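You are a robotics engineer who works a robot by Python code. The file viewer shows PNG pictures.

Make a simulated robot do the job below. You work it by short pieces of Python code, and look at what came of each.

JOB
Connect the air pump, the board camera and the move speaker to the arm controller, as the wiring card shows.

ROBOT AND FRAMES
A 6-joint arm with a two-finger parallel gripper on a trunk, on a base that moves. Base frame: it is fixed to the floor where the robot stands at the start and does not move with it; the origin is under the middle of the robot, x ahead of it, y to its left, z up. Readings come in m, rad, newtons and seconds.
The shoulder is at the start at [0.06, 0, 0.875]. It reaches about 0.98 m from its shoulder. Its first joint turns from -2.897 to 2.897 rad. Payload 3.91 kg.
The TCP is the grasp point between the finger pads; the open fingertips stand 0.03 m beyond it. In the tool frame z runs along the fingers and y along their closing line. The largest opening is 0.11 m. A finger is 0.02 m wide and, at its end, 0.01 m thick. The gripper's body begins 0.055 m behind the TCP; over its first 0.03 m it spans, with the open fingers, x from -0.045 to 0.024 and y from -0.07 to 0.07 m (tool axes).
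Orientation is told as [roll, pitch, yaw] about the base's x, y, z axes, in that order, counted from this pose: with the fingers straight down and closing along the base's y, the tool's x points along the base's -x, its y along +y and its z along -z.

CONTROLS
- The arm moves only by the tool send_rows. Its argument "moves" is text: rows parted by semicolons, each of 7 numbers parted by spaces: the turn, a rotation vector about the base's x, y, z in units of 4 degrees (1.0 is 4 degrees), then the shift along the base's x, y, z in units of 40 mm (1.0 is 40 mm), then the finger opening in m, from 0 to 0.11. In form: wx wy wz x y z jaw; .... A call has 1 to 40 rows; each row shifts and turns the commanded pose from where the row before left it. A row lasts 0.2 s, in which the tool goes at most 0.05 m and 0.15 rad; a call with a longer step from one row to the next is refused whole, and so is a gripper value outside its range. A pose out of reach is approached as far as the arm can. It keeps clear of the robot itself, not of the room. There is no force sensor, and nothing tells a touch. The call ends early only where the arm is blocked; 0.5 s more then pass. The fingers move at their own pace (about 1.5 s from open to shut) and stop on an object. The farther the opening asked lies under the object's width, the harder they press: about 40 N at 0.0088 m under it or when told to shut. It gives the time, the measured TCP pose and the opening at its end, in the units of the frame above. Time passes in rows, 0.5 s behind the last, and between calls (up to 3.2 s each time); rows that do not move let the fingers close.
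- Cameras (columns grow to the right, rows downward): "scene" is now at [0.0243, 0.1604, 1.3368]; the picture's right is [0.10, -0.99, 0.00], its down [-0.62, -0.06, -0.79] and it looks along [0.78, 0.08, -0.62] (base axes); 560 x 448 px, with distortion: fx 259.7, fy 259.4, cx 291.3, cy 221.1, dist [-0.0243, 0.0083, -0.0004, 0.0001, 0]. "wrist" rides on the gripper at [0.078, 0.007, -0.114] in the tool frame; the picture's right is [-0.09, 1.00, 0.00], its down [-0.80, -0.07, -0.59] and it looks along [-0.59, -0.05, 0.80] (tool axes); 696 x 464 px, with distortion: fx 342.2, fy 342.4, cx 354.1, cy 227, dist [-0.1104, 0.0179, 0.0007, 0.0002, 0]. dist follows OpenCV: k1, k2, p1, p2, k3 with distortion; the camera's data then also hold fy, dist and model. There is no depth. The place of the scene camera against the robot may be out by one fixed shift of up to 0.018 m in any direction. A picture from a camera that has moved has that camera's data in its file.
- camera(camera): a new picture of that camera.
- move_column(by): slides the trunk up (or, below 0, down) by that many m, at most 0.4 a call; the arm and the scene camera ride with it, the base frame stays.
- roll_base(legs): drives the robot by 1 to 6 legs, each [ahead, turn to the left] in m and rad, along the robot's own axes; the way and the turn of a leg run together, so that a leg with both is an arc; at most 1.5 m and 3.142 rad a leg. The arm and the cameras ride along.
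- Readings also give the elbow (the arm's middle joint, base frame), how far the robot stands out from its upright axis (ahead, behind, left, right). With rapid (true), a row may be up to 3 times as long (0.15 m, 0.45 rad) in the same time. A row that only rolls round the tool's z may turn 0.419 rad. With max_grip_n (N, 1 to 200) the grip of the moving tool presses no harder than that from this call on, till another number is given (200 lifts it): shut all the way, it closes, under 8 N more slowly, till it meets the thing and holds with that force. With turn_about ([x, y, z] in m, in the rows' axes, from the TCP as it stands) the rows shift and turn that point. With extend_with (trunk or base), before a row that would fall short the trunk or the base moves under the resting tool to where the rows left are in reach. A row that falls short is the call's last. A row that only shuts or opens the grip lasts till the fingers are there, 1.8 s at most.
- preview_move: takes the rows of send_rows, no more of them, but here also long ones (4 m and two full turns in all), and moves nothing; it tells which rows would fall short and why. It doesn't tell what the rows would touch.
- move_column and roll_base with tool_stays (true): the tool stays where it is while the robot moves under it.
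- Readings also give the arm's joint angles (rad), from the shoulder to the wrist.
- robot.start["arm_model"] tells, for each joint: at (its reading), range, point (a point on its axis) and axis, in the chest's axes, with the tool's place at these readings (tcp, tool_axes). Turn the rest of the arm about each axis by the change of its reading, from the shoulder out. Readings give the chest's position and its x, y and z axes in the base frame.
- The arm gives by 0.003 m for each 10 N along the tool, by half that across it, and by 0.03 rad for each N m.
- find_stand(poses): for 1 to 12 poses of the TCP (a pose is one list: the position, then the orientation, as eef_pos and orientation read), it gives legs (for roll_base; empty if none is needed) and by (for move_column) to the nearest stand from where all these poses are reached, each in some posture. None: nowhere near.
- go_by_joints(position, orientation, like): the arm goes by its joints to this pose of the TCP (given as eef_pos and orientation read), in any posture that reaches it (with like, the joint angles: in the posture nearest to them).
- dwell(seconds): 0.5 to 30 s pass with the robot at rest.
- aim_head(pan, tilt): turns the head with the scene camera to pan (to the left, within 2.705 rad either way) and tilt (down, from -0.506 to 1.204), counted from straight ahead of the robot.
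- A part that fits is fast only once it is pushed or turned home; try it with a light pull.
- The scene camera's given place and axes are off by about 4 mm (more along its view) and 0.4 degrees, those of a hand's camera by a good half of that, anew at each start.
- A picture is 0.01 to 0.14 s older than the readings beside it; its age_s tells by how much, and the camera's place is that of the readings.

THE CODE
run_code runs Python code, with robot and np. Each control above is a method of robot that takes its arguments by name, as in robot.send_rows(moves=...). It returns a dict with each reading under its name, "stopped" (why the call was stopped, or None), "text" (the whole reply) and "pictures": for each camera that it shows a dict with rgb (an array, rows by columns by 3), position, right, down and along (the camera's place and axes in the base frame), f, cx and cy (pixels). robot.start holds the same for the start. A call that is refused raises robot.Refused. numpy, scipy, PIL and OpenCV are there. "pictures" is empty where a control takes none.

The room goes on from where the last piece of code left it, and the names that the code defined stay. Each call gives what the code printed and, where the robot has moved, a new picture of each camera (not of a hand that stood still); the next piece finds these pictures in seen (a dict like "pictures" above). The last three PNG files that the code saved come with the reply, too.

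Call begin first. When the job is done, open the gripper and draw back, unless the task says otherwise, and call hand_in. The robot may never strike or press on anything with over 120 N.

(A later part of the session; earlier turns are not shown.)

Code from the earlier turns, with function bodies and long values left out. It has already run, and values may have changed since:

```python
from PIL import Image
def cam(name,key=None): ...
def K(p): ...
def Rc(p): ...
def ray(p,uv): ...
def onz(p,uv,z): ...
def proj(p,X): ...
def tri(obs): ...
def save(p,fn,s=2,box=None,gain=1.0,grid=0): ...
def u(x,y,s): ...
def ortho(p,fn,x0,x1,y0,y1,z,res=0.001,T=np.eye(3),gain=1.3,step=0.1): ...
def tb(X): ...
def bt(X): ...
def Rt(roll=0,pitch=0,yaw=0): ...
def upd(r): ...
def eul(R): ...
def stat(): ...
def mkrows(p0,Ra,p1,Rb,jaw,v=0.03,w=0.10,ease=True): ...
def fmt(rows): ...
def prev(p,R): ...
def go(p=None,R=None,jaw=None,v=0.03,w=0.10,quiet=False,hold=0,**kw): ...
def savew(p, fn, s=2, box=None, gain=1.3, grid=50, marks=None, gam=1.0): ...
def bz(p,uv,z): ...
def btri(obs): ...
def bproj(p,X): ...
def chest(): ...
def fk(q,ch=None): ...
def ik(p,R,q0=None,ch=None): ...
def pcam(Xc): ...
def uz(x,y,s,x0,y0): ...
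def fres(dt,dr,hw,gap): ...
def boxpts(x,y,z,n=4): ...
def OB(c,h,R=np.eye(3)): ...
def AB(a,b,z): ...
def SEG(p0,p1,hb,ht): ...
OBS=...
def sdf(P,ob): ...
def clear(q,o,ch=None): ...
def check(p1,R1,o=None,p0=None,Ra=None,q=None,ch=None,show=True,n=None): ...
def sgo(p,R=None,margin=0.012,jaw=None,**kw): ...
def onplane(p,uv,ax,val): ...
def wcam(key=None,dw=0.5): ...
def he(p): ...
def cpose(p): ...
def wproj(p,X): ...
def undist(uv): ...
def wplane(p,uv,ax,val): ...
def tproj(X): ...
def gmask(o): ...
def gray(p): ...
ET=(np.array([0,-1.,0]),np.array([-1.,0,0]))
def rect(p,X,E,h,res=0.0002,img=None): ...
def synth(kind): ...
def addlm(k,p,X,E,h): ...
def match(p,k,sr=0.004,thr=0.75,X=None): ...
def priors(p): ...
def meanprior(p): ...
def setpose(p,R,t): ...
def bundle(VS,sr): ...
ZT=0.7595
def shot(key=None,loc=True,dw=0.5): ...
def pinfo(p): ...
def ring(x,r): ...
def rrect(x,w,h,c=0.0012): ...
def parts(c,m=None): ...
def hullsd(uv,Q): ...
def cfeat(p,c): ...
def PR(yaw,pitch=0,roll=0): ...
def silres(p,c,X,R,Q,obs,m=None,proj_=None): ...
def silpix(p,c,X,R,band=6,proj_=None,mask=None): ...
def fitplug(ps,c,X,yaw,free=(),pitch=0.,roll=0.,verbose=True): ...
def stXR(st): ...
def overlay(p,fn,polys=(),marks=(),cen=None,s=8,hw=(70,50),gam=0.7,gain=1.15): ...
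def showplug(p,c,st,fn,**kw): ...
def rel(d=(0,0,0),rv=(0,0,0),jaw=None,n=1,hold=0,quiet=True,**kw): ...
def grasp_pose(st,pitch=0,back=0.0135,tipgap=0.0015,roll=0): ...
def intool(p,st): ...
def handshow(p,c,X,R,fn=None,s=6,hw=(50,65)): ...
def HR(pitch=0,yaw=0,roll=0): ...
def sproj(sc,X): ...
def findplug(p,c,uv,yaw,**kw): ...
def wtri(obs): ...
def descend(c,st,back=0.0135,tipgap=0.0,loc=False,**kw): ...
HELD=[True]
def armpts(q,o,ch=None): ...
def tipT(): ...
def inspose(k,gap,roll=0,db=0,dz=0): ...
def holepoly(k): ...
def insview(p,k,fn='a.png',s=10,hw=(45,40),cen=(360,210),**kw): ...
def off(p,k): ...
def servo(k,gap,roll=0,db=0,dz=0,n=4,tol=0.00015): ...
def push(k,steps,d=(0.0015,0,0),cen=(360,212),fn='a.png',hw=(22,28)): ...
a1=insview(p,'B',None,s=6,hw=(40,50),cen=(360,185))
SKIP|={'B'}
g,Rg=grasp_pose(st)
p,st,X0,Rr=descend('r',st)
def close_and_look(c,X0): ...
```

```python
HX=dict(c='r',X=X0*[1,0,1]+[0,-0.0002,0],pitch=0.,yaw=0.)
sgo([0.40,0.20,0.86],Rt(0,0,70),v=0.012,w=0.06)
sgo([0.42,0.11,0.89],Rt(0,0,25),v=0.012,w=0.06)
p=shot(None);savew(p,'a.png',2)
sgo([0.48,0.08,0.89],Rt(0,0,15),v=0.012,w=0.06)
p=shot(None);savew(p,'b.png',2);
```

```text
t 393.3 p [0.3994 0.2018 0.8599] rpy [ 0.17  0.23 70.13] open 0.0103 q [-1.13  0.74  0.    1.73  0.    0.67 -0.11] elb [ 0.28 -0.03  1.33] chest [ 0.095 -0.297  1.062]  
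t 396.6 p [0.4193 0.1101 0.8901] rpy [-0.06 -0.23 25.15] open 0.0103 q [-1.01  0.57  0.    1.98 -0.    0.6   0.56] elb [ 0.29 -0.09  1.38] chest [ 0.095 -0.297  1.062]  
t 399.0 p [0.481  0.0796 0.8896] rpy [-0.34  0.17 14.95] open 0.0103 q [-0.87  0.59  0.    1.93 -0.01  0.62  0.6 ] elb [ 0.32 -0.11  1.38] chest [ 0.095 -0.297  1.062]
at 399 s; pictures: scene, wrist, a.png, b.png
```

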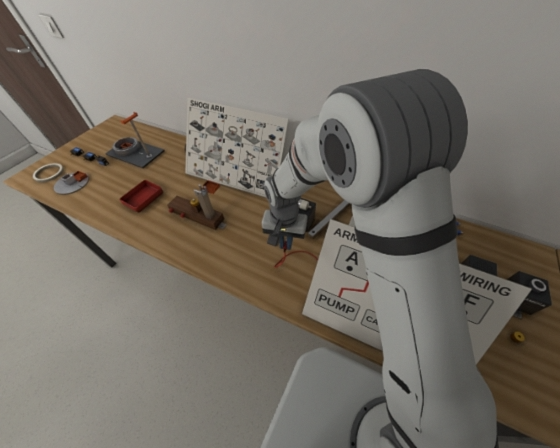

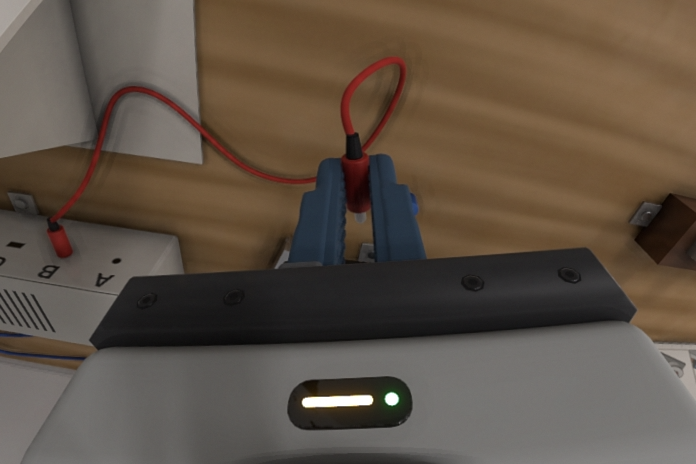

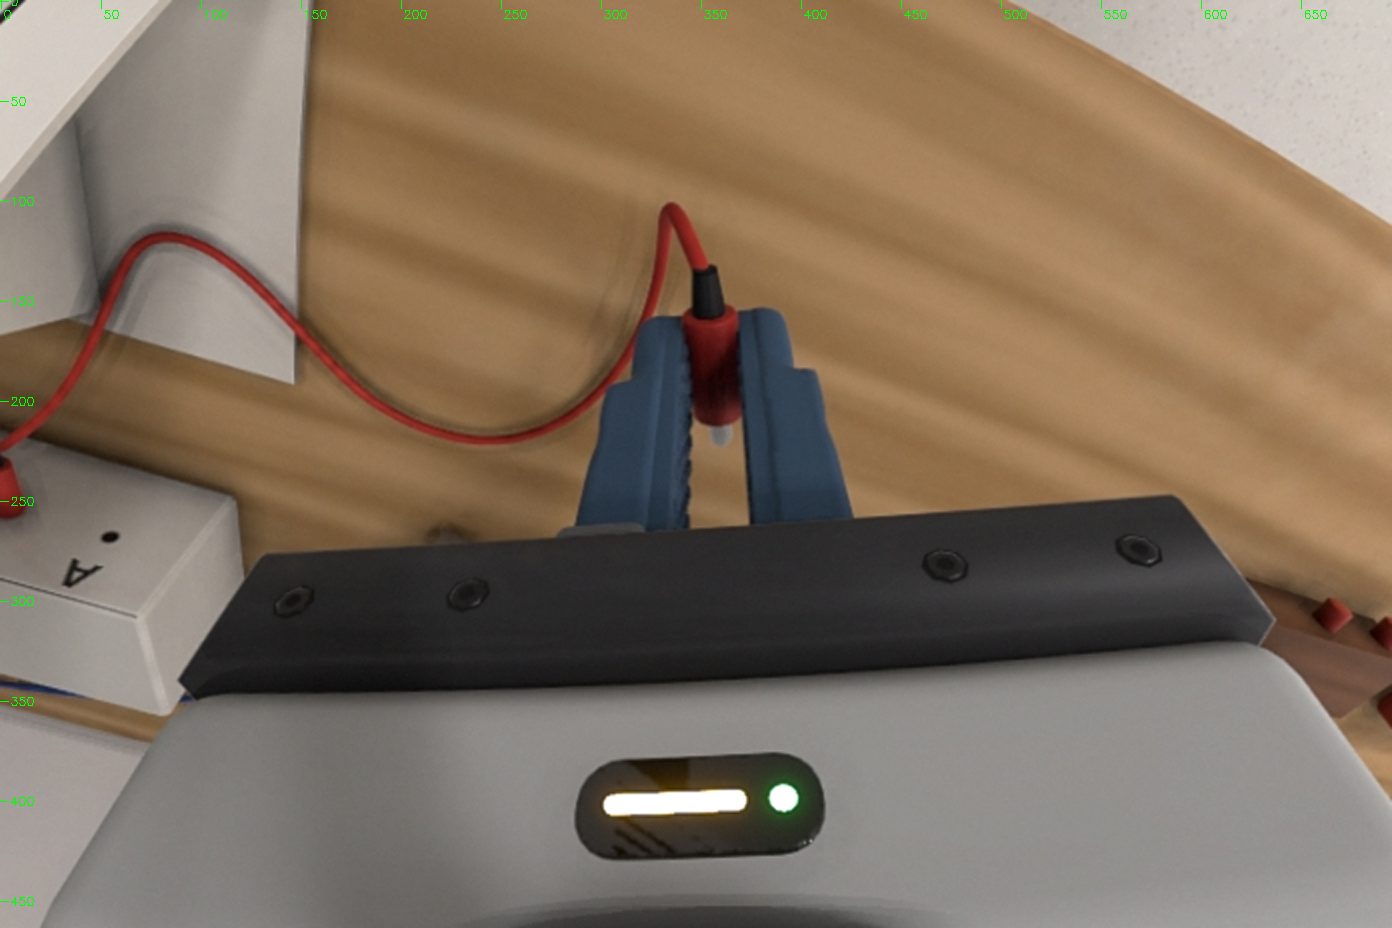

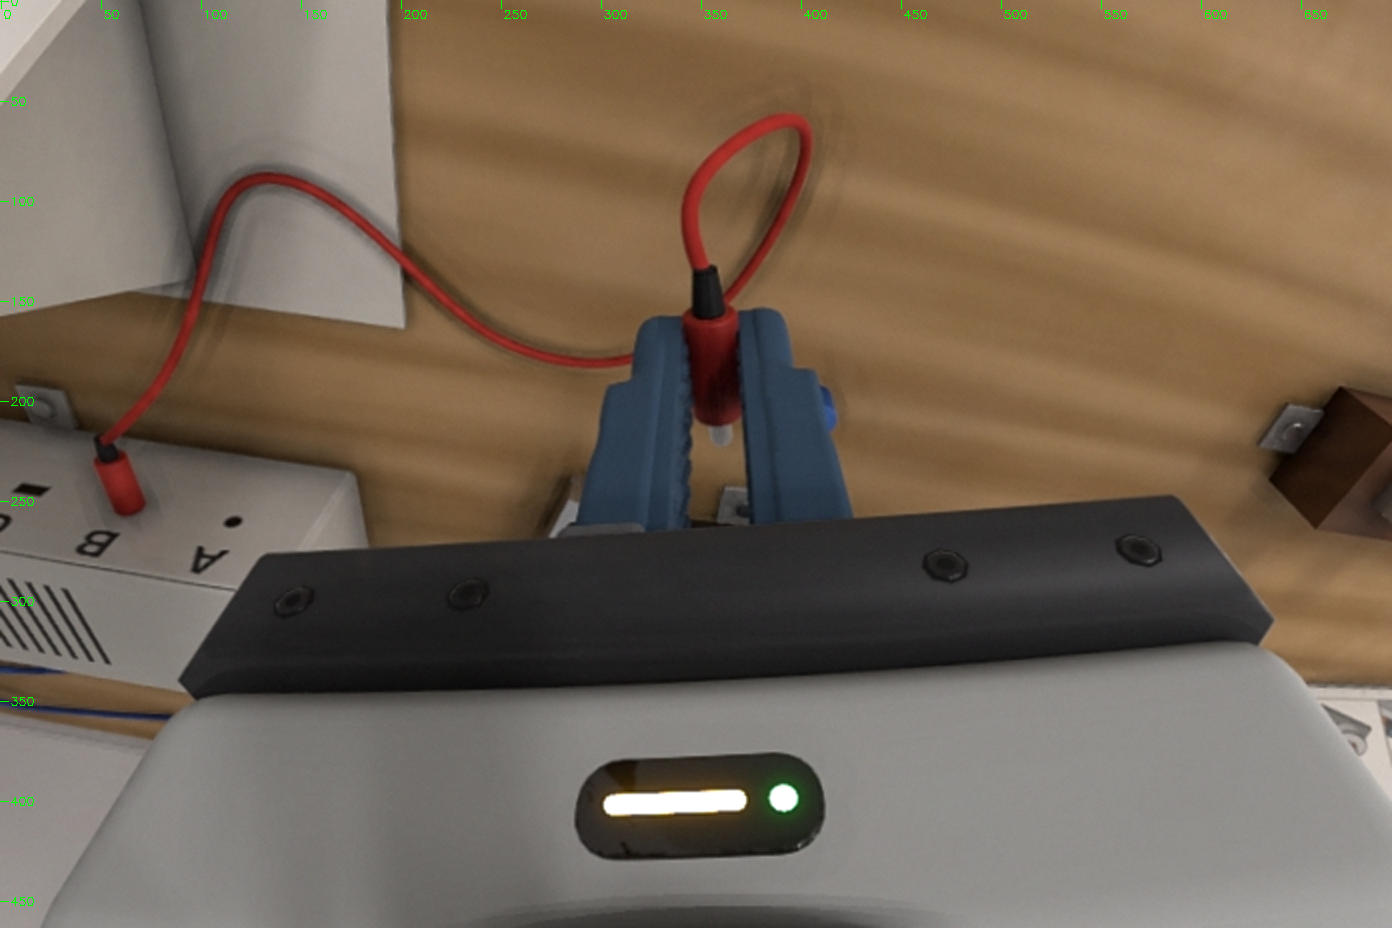

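```python
sgo([0.53,0.04,0.88],Rt(0,0,20),v=0.01,w=0.06)
p=shot(None);savew(p,'a.png',2)
sgo([0.575,0.02,0.865],Rt(0,0,20),v=0.01,w=0.06)
p=shot(None);savew(p,'b.png',2);
```

```text
t 401.5 p [0.5293 0.041  0.8798] rpy [-0.06  0.17 19.65] open 0.0103 q [-0.75  0.62  0.    1.91  0.    0.62  0.39] elb [ 0.35 -0.12  1.36] chest [ 0.095 -0.297  1.062]  
  chk ikerr 0.0000 minq5 0.62 q [-0.66  0.68  0.    1.84 -0.    0.62  0.3 ] [('cam/card', 4), ('plug/pump', 41), ('wrist/card', 42), ('wristball/card', 48)]
Traceback (most recent call last):
  File "code58", line 4, in <module>
    sgo([0.575,0.02,0.865],Rt(0,0,20),v=0.01,w=0.06)
    ~~~^^^^^^^^^^^^^^^^^^^^^^^^^^^^^^^^^^^^^^^^^^^^^
  File "code14", line 65, in sgo
    check(p,R); raise RuntimeError('unsafe')
                ^^^^^^^^^^^^^^^^^^^^^^^^^^^^
RuntimeError: unsafe
at 402 s; pictures: scene, wrist, a.png
```

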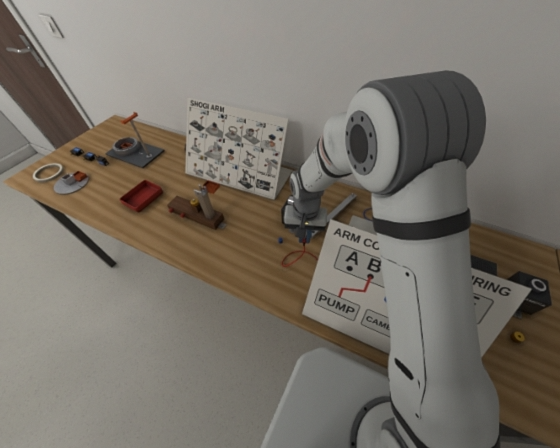

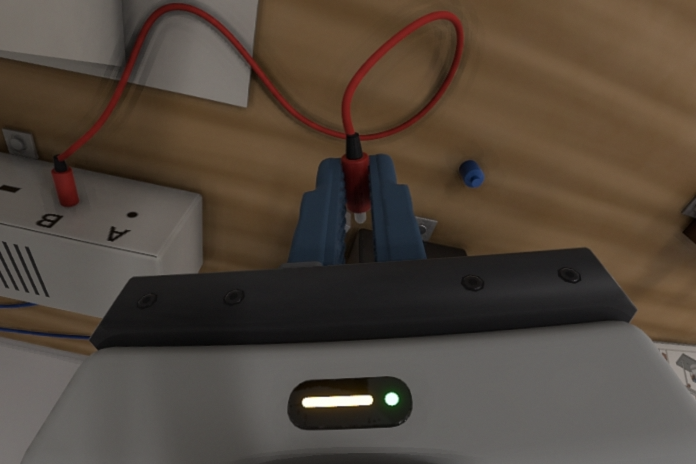

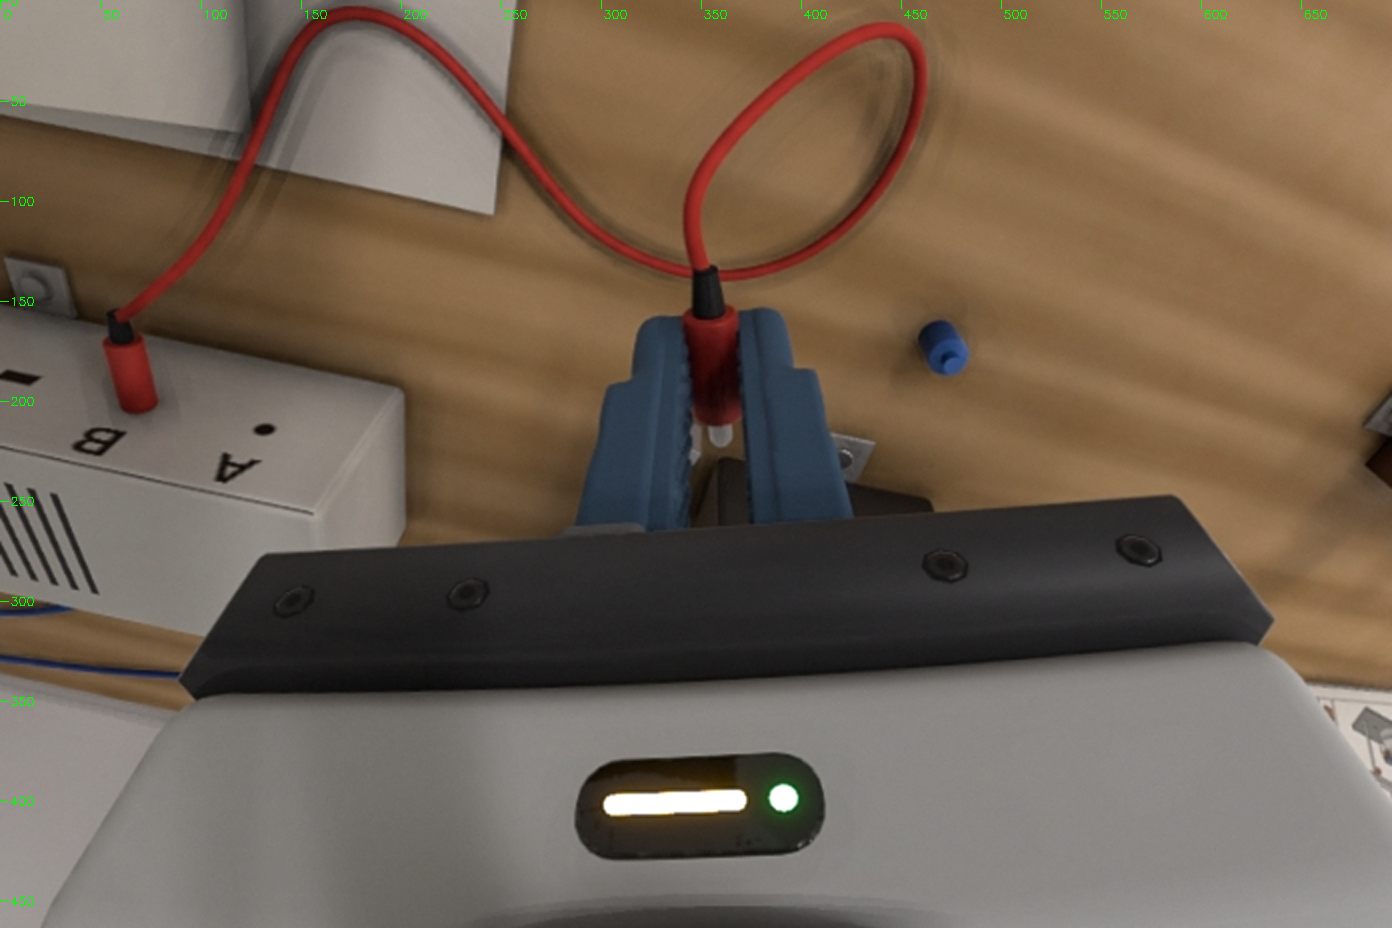

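```python
sgo([0.575,0.08,0.85],Rt(0,0,5),v=0.01,w=0.06,margin=0.008)
p=shot(None);pinfo(p)
g,Rg=inspose('pump',0.006);check(g,Rg)
go(g,Rg,v=0.006,w=0.04)
p=shot('r10');insview(p,'pump');print(p['ob'])
```

```text
t 404.0 p [0.5756 0.0803 0.8506] rpy [ 0.29 -0.11  5.21] open 0.0103 q [-0.74  0.77  0.    1.7   0.    0.66  0.63] elb [ 0.38 -0.09  1.32] chest [ 0.095 -0.297  1.062]  
pose [0.5763 0.0792 0.8511] [ 0.26 -0.14  5.28] nl 4 open 0.0103
  chk ikerr 0.0000 minq5 0.68 q [-0.77  0.88  0.    1.55 -0.    0.71  0.76] [('plug/pump', 1), ('body/motor', 15), ('finger/pump', 16), ('finger/motor', 38)]
t 406.5 p [0.5904 0.1183 0.8288] rpy [-0.06  0.11  0.11] open 0.0103 q [-0.77  0.88  0.    1.54  0.    0.72  0.76] elb [ 0.39 -0.07  1.29] chest [ 0.095 -0.297  1.062]  
tip-hole mm [-6.9   0.26  0.09] plug rpy [-0.03  0.11  0.19] nl 2 open 0.0103
[('bar', [0.0, -0.1]), ('footL', [-0.1, 0.1])]
at 407 s; pictures: scene, wrist, a.png
```

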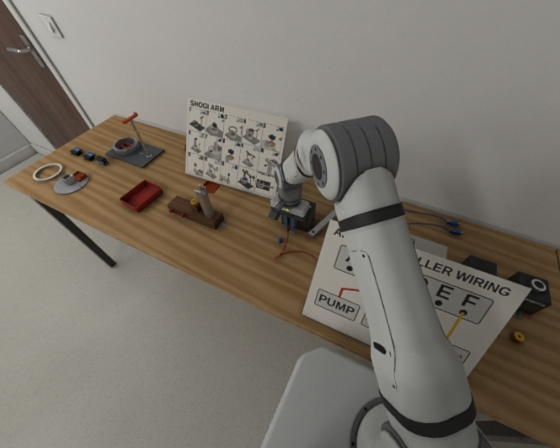

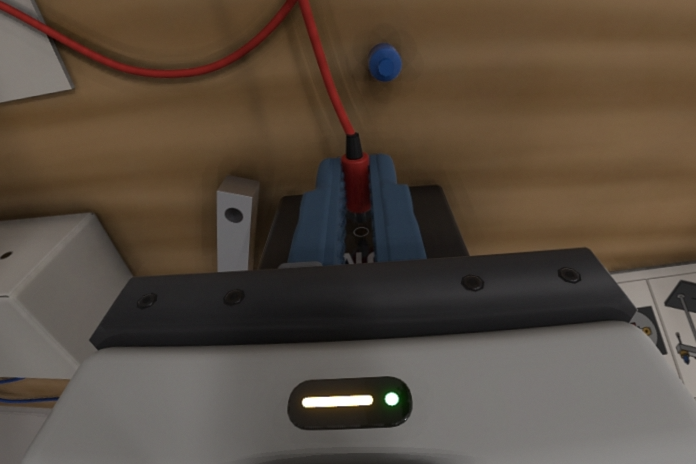

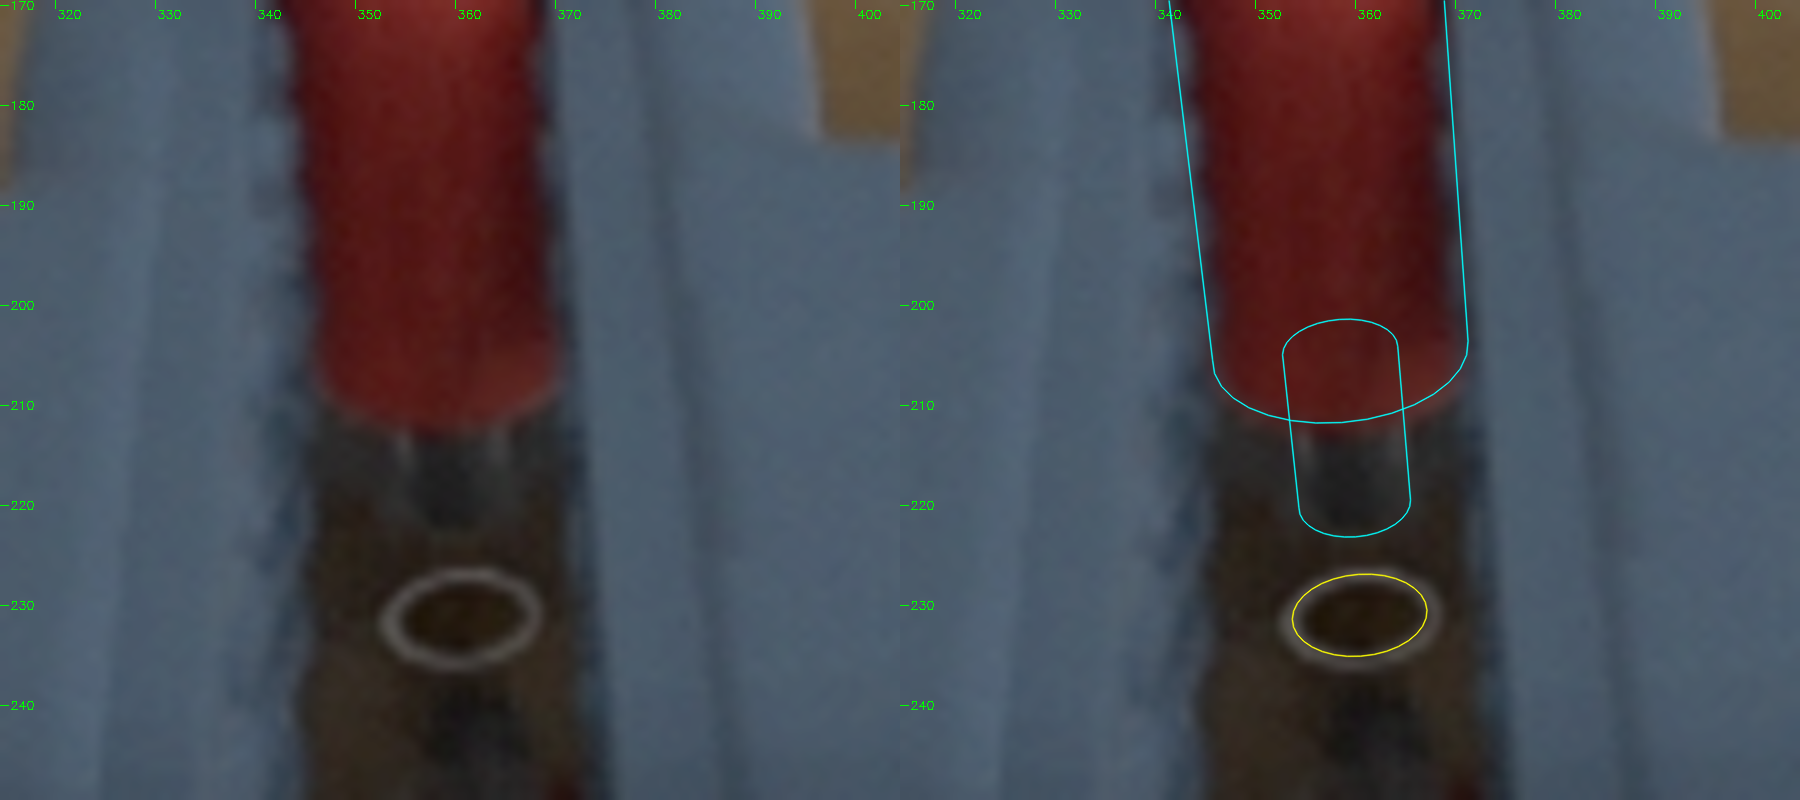

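```python
addlm('cap',p,wplane(p,(385,66),2,0.774),ET,(.009,.009))
addlm('pumpBL',p,wplane(p,(440,186),2,ZT),ET,(.006,.006))
addlm('pumpBR',p,wplane(p,(283,197),2,ZT),ET,(.005,.005))
addlm('ctlBL',p,wplane(p,(92,213),2,ZT),ET,(.008,.008))
rel((0.004,-0.0002,0.0),n=2);p=shot(None);a1=insview(p,'pump',None,s=8,hw=(25,28),cen=(360,220))
e=np.array([-0.0015,0,0])-off(p,'pump');rel(e,n=2);p=shot(None);a2=insview(p,'pump',None,s=8,hw=(25,28),cen=(360,220))
Image.fromarray(np.hstack([a1,a2])).save('a.png');print(p['ob'])
```

```text
masked pumpBR
tip-hole mm [-2.81 -0.02 -0.64] plug rpy [-0.07  0.12  0.18] nl 5 open 0.0103
tip-hole mm [-1.73  0.44  0.18] plug rpy [-0.09  0.13  0.19] nl 5 open 0.0103
[('bar', [-0.1, -0.1]), ('footL', [-0.1, -0.0]), ('cap', [0.1, 0.1]), ('pumpBL', [-0.0, 0.1]), ('ctlBL', [0.1, 0.0])]
at 409 s; pictures: scene, wrist, a.png
```

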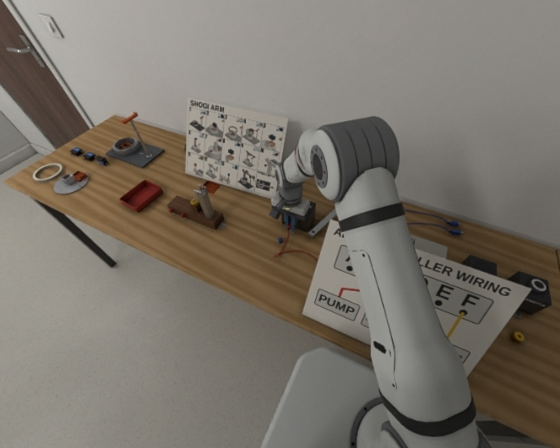

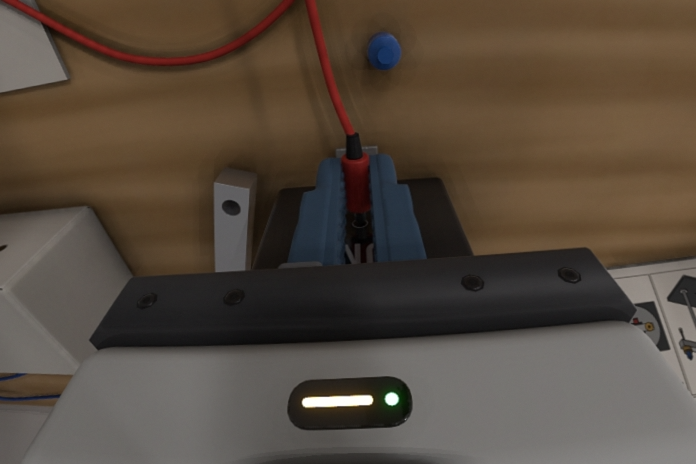

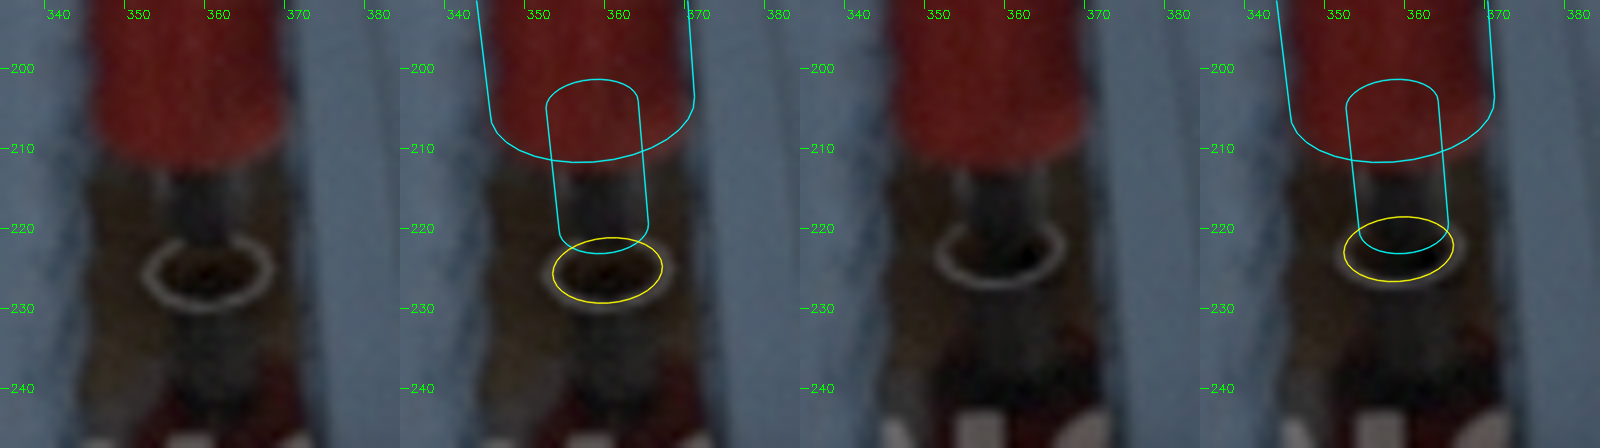

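```python
p=push('pump',1,(0.0018,-0.0003,0),fn='b.png')
p=push('pump',2,(0.0018,0,0))
```

```text
tip-hole mm [-0.42  0.03  0.53] plug rpy [-0.07  0.12  0.18] nl 5 open 0.0103
tip-hole mm [1.14 0.01 0.51] plug rpy [-0.07  0.25  0.16] nl 5 open 0.0103
tip-hole mm [1.86 0.08 0.37] plug rpy [-0.19  0.16 -0.04] nl 7 open 0.0103
at 413 s; pictures: scene, wrist, b.png, a.png
```

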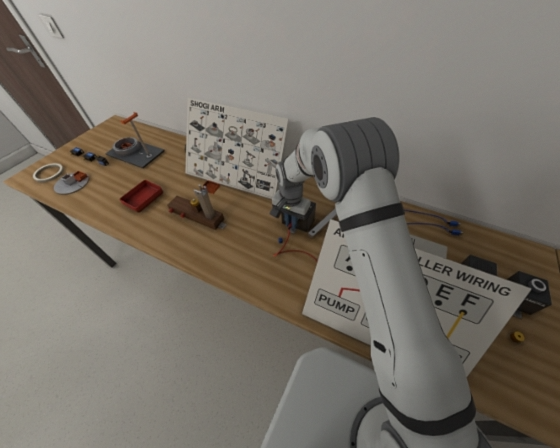

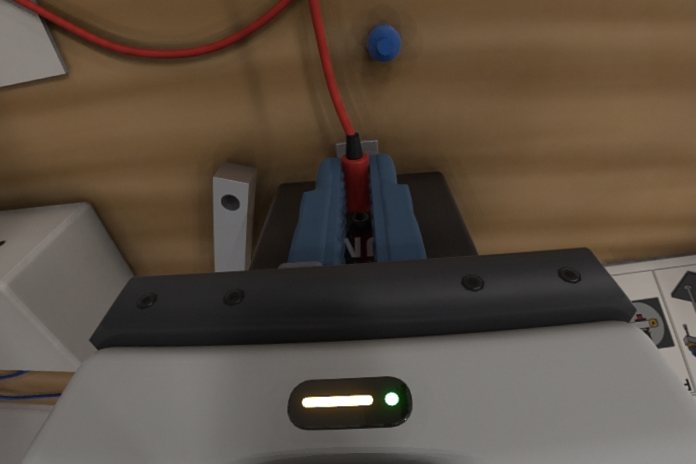

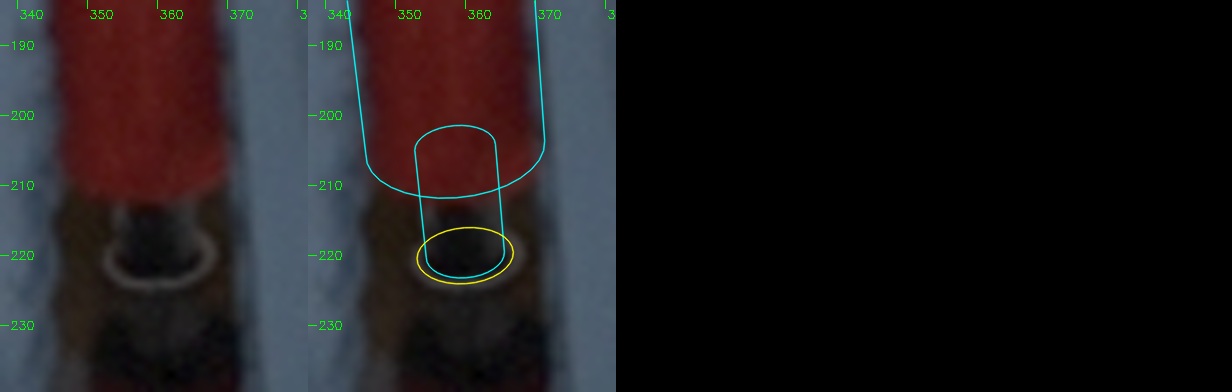

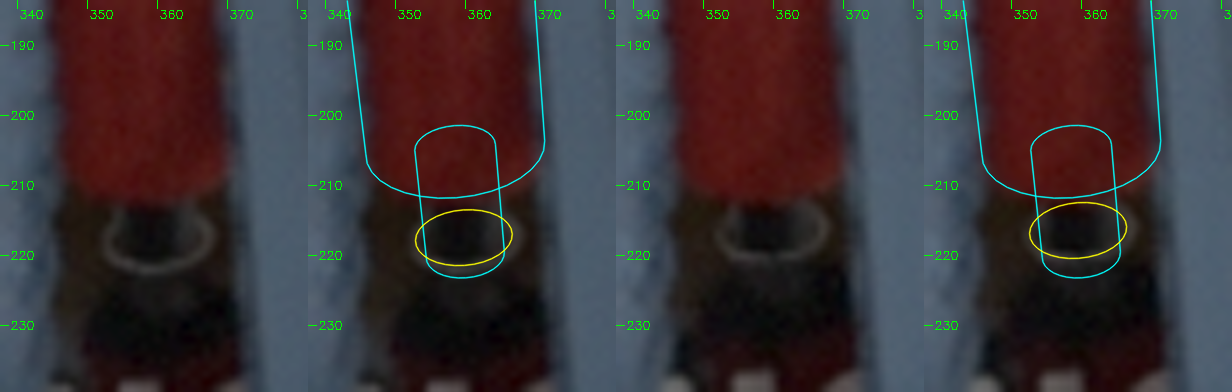

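```python
p=push('pump',2,(0.0025,0,0))
if off(p,'pump')[0]>0.0035: p=push('pump',2,(0.0022,0,0),fn='b.png')
```

```text
tip-hole mm [3.15 0.1  0.46] plug rpy [-0.15  0.26  0.05] nl 7 open 0.0103
tip-hole mm [6.07 0.11 0.48] plug rpy [-0.11  0.32  0.06] nl 7 open 0.0103
tip-hole mm [7.61 0.06 0.39] plug rpy [-0.12  0.34  0.02] nl 7 open 0.0103
tip-hole mm [8.5  0.07 0.53] plug rpy [-0.07  0.39  0.04] nl 7 open 0.0103
at 418 s; pictures: scene, wrist, a.png, b.png
```

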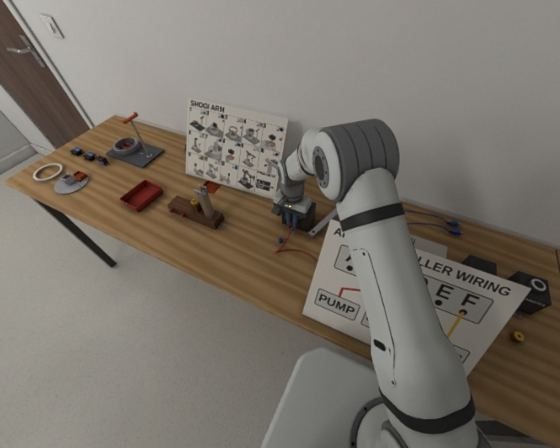

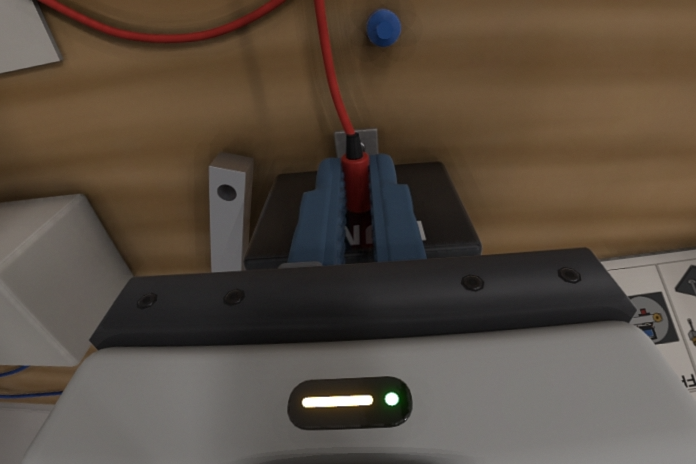

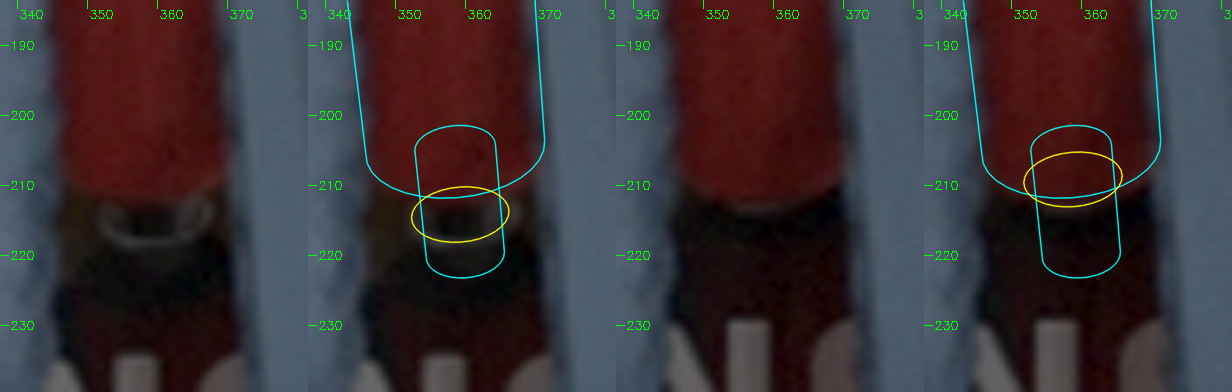

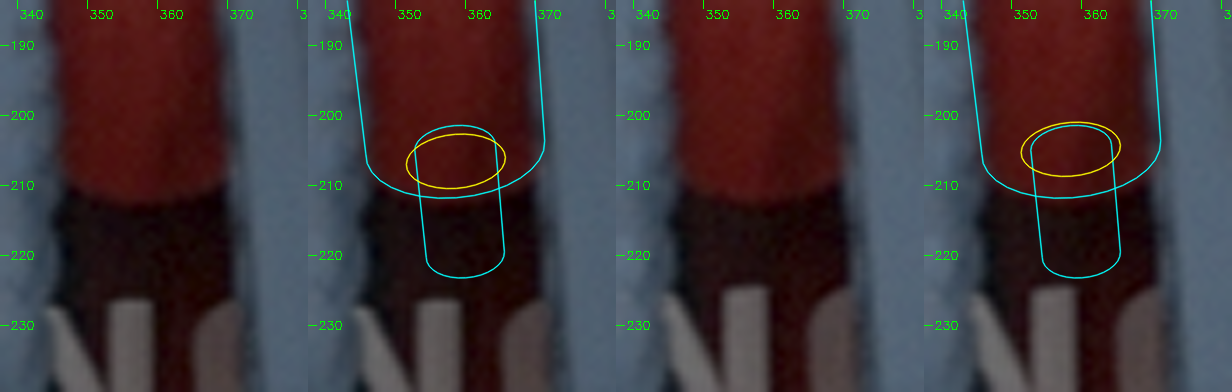

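```python
p=push('pump',1,(0.0015,0,0),fn='b.png')
p=push('pump',1,(-0.0055,0,0),fn='b.png')
p=push('pump',1,(-0.0022,0,0),fn='b.png')
p=push('pump',1,(0.0018,0,0),fn='b.png')
```

```text
tip-hole mm [8.5  0.05 0.56] plug rpy [-0.12  0.48  0.  ] nl 7 open 0.0103
tip-hole mm [8.48 0.06 0.57] plug rpy [-0.04  0.04  0.03] nl 7 open 0.0103
tip-hole mm [8.56 0.07 0.41] plug rpy [-0.05 -0.18 -0.  ] nl 7 open 0.0103
tip-hole mm [8.52 0.07 0.54] plug rpy [-0.16 -0.06 -0.06] nl 7 open 0.0103
at 422 s; pictures: scene, wrist, b.png
```

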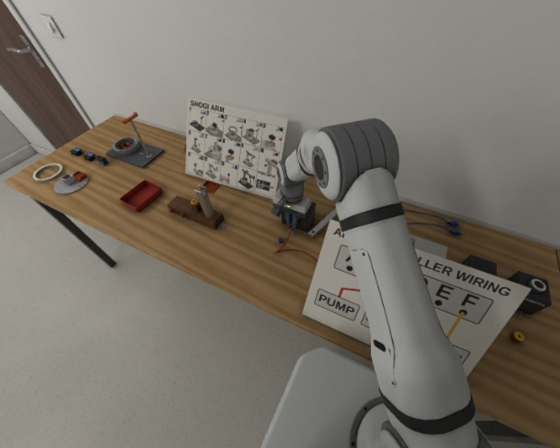

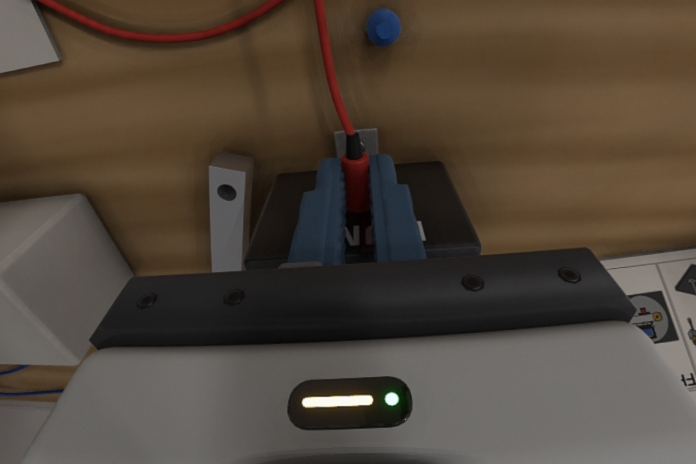

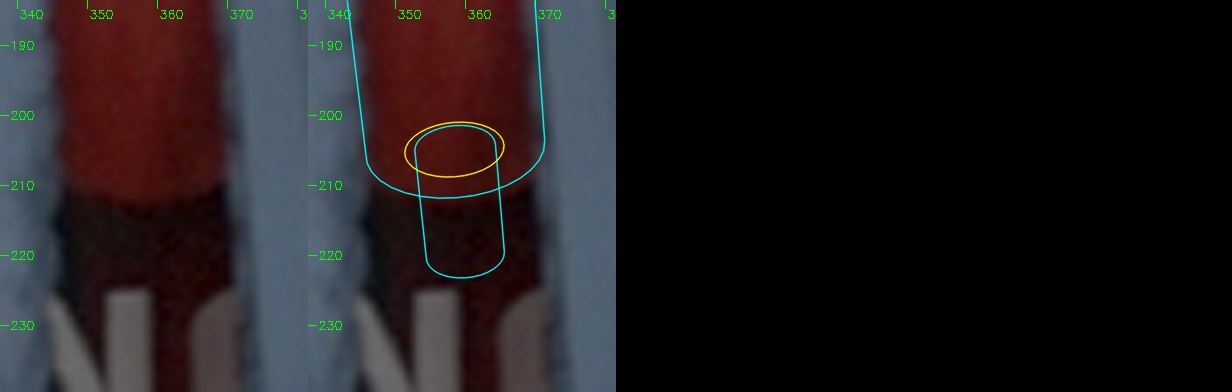

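```python
rel(jaw=0.04,hold=1);HELD[0]=False;SKIP|={'pump'}
sgo([0.603,0.117,0.90],v=0.012,margin=0.0)
sgo([0.64,0.117,0.93],Rt(0,15,0),v=0.015)
p=shot('r11');pinfo(p);savew(p,'a.png',4,(230,0,500,200),gam=0.7)
sgo([0.64,0.05,1.05],Rt(0,5,0))
upd(robot.move_column(by=0.08,tool_stays=True))
sgo([0.72,-0.33,1.03],Rt(0,0,-40))
upd(robot.aim_head(pan=-0.1,tilt=0.8))
sgo([0.79,-0.39,0.92],Rt(0,0,-70))
p=shot('b0');pinfo(p);savew(p,'b.png',2);
```

```text
t 424.7 p [0.6022 0.1169 0.9016] rpy [-0.11 -0.06 -0.11] open 0.0396 q [-0.76  0.78  0.    1.51 -0.    0.86  0.75] elb [ 0.38 -0.09  1.32] chest [ 0.094 -0.298  1.062]  
t 426.1 p [0.6378 0.1169 0.9305] rpy [-0.06 15.07 -0.11] open 0.0396 q [-0.67  0.91  0.    1.18  0.17  1.27  0.59] elb [ 0.42 -0.09  1.28] chest [ 0.094 -0.298  1.062]  
pose [0.6398 0.1165 0.9309] [-0.04 14.88 -0.12] nl 4 open 0.0396
t 428.3 p [0.6405 0.0497 1.0475] rpy [0.06 4.93 0.06] open 0.0396 q [-0.62  0.61  0.    1.38  0.05  1.22  0.58] elb [ 0.37 -0.15  1.37] chest [ 0.093 -0.298  1.062]  
t 433.3 p [ 0.7191 -0.3306  1.0319] rpy [ -0.11   0.11 -39.94] open 0.0396 q [0.04 0.61 0.   1.66 0.   0.87 0.64] elb [ 0.41 -0.31  1.45] chest [ 0.095 -0.296  1.14 ]  
t 436.6 p [ 0.7924 -0.389   0.9191] rpy [ -0.06   0.   -69.84] open 0.0396 q [0.13 0.94 0.   1.36 0.   0.84 1.08] elb [ 0.5  -0.35  1.35] chest [ 0.094 -0.296  1.14 ]  
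pose [ 0.7928 -0.388   0.9198] [ -0.07   0.04 -69.81] nl 2 open 0.0396
at 437 s; pictures: scene, wrist, a.png, b.png
```

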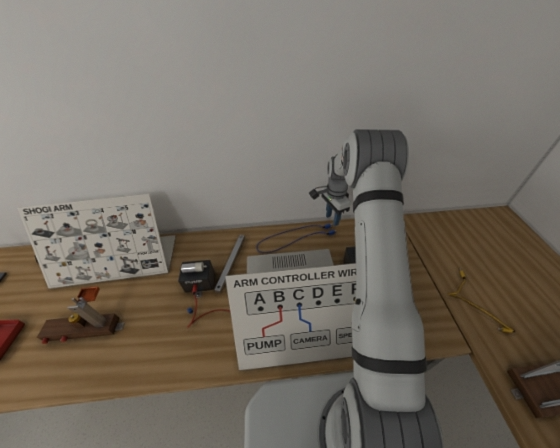

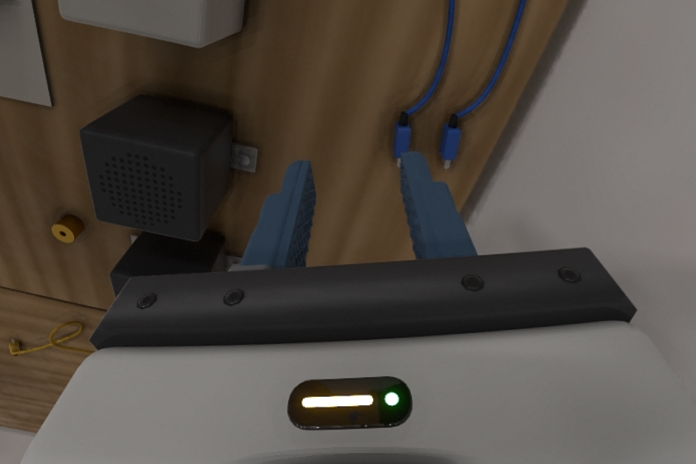

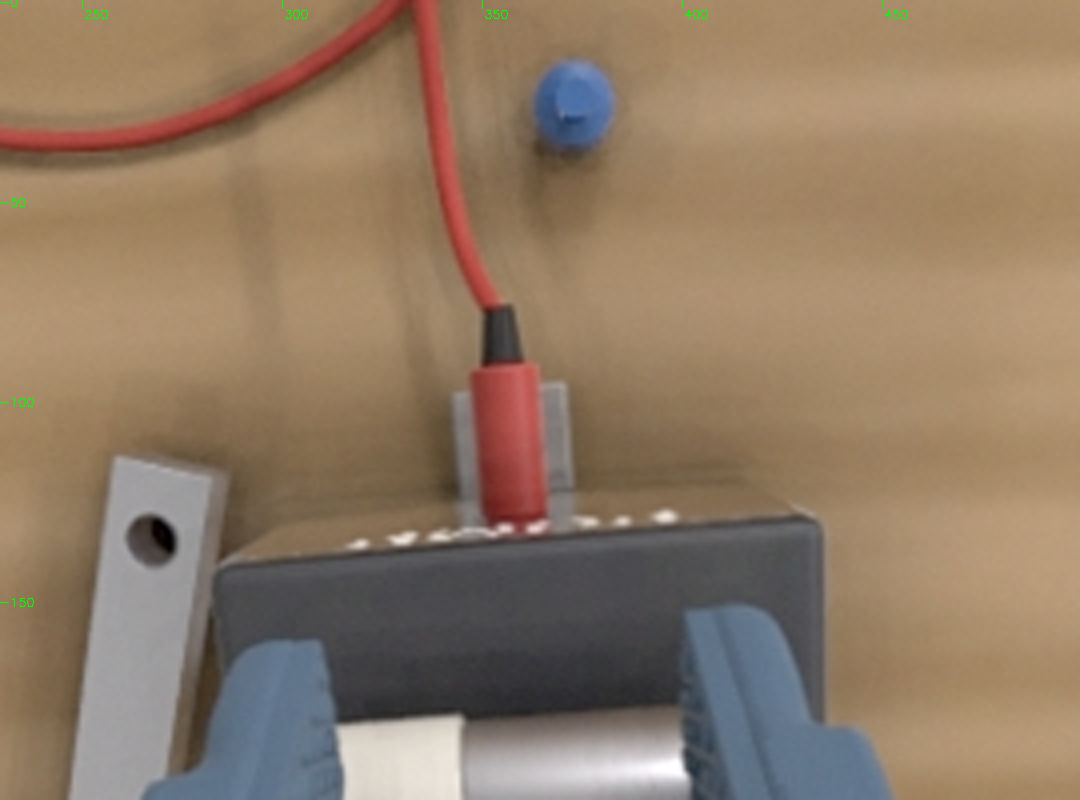

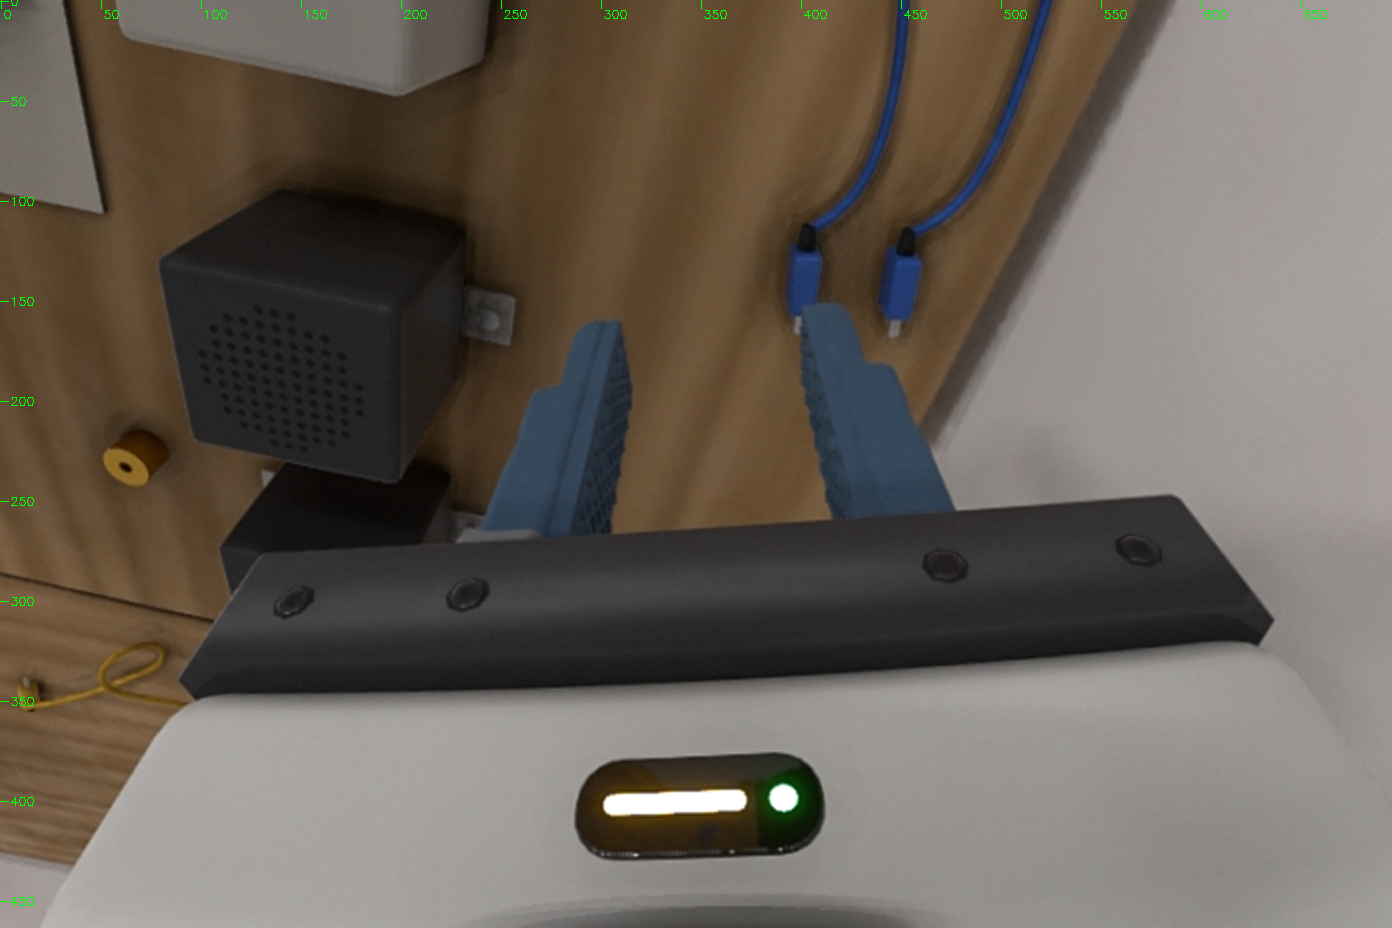

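```python
go(jaw=0.07,hold=3,quiet=True);p=shot(None)
sgo([0.825,-0.41,0.86],Rt(0,0,-72),margin=0.01)
p=shot('b1');pinfo(p);savew(p,'a.png',6,(320,80,480,220),grid=10,gam=0.8)
sgo([0.80,-0.41,0.90],Rt(0,-5,-30),margin=0.01)
sgo([0.805,-0.415,0.85],Rt(0,-15,0),margin=0.01)
p=shot('b2');pinfo(p);savew(p,'b.png',6,(270,130,450,270),grid=10,gam=0.8);
```

```text
t 440.2 p [ 0.8224 -0.412   0.859 ] rpy [ -0.06  -0.06 -72.25] open 0.0695 q [0.16 1.12 0.   1.18 0.   0.84 1.09] elb [ 0.52 -0.36  1.28] chest [ 0.095 -0.297  1.14 ]  
pose [ 0.8235 -0.4117  0.8596] [  0.09  -0.04 -72.31] nl 0 open 0.0695
t 442.7 p [ 0.7992 -0.4083  0.8999] rpy [  0.06  -5.27 -29.97] open 0.0695 q [ 0.15  0.96  0.    1.4  -0.05  0.7   0.4 ] elb [ 0.5  -0.35  1.34] chest [ 0.094 -0.296  1.14 ]  
t 444.6 p [ 0.8049 -0.4172  0.8498] rpy [ -0.23 -14.73   0.4 ] open 0.0695 q [ 0.18  1.01  0.    1.49  0.13  0.4  -0.31] elb [ 0.51 -0.37  1.32] chest [ 0.095 -0.296  1.14 ]  
pose [ 0.8059 -0.4169  0.8506] [ -0.16 -14.69   0.34] nl 0 open 0.0695
at 445 s; pictures: scene, wrist, a.png, b.png
```

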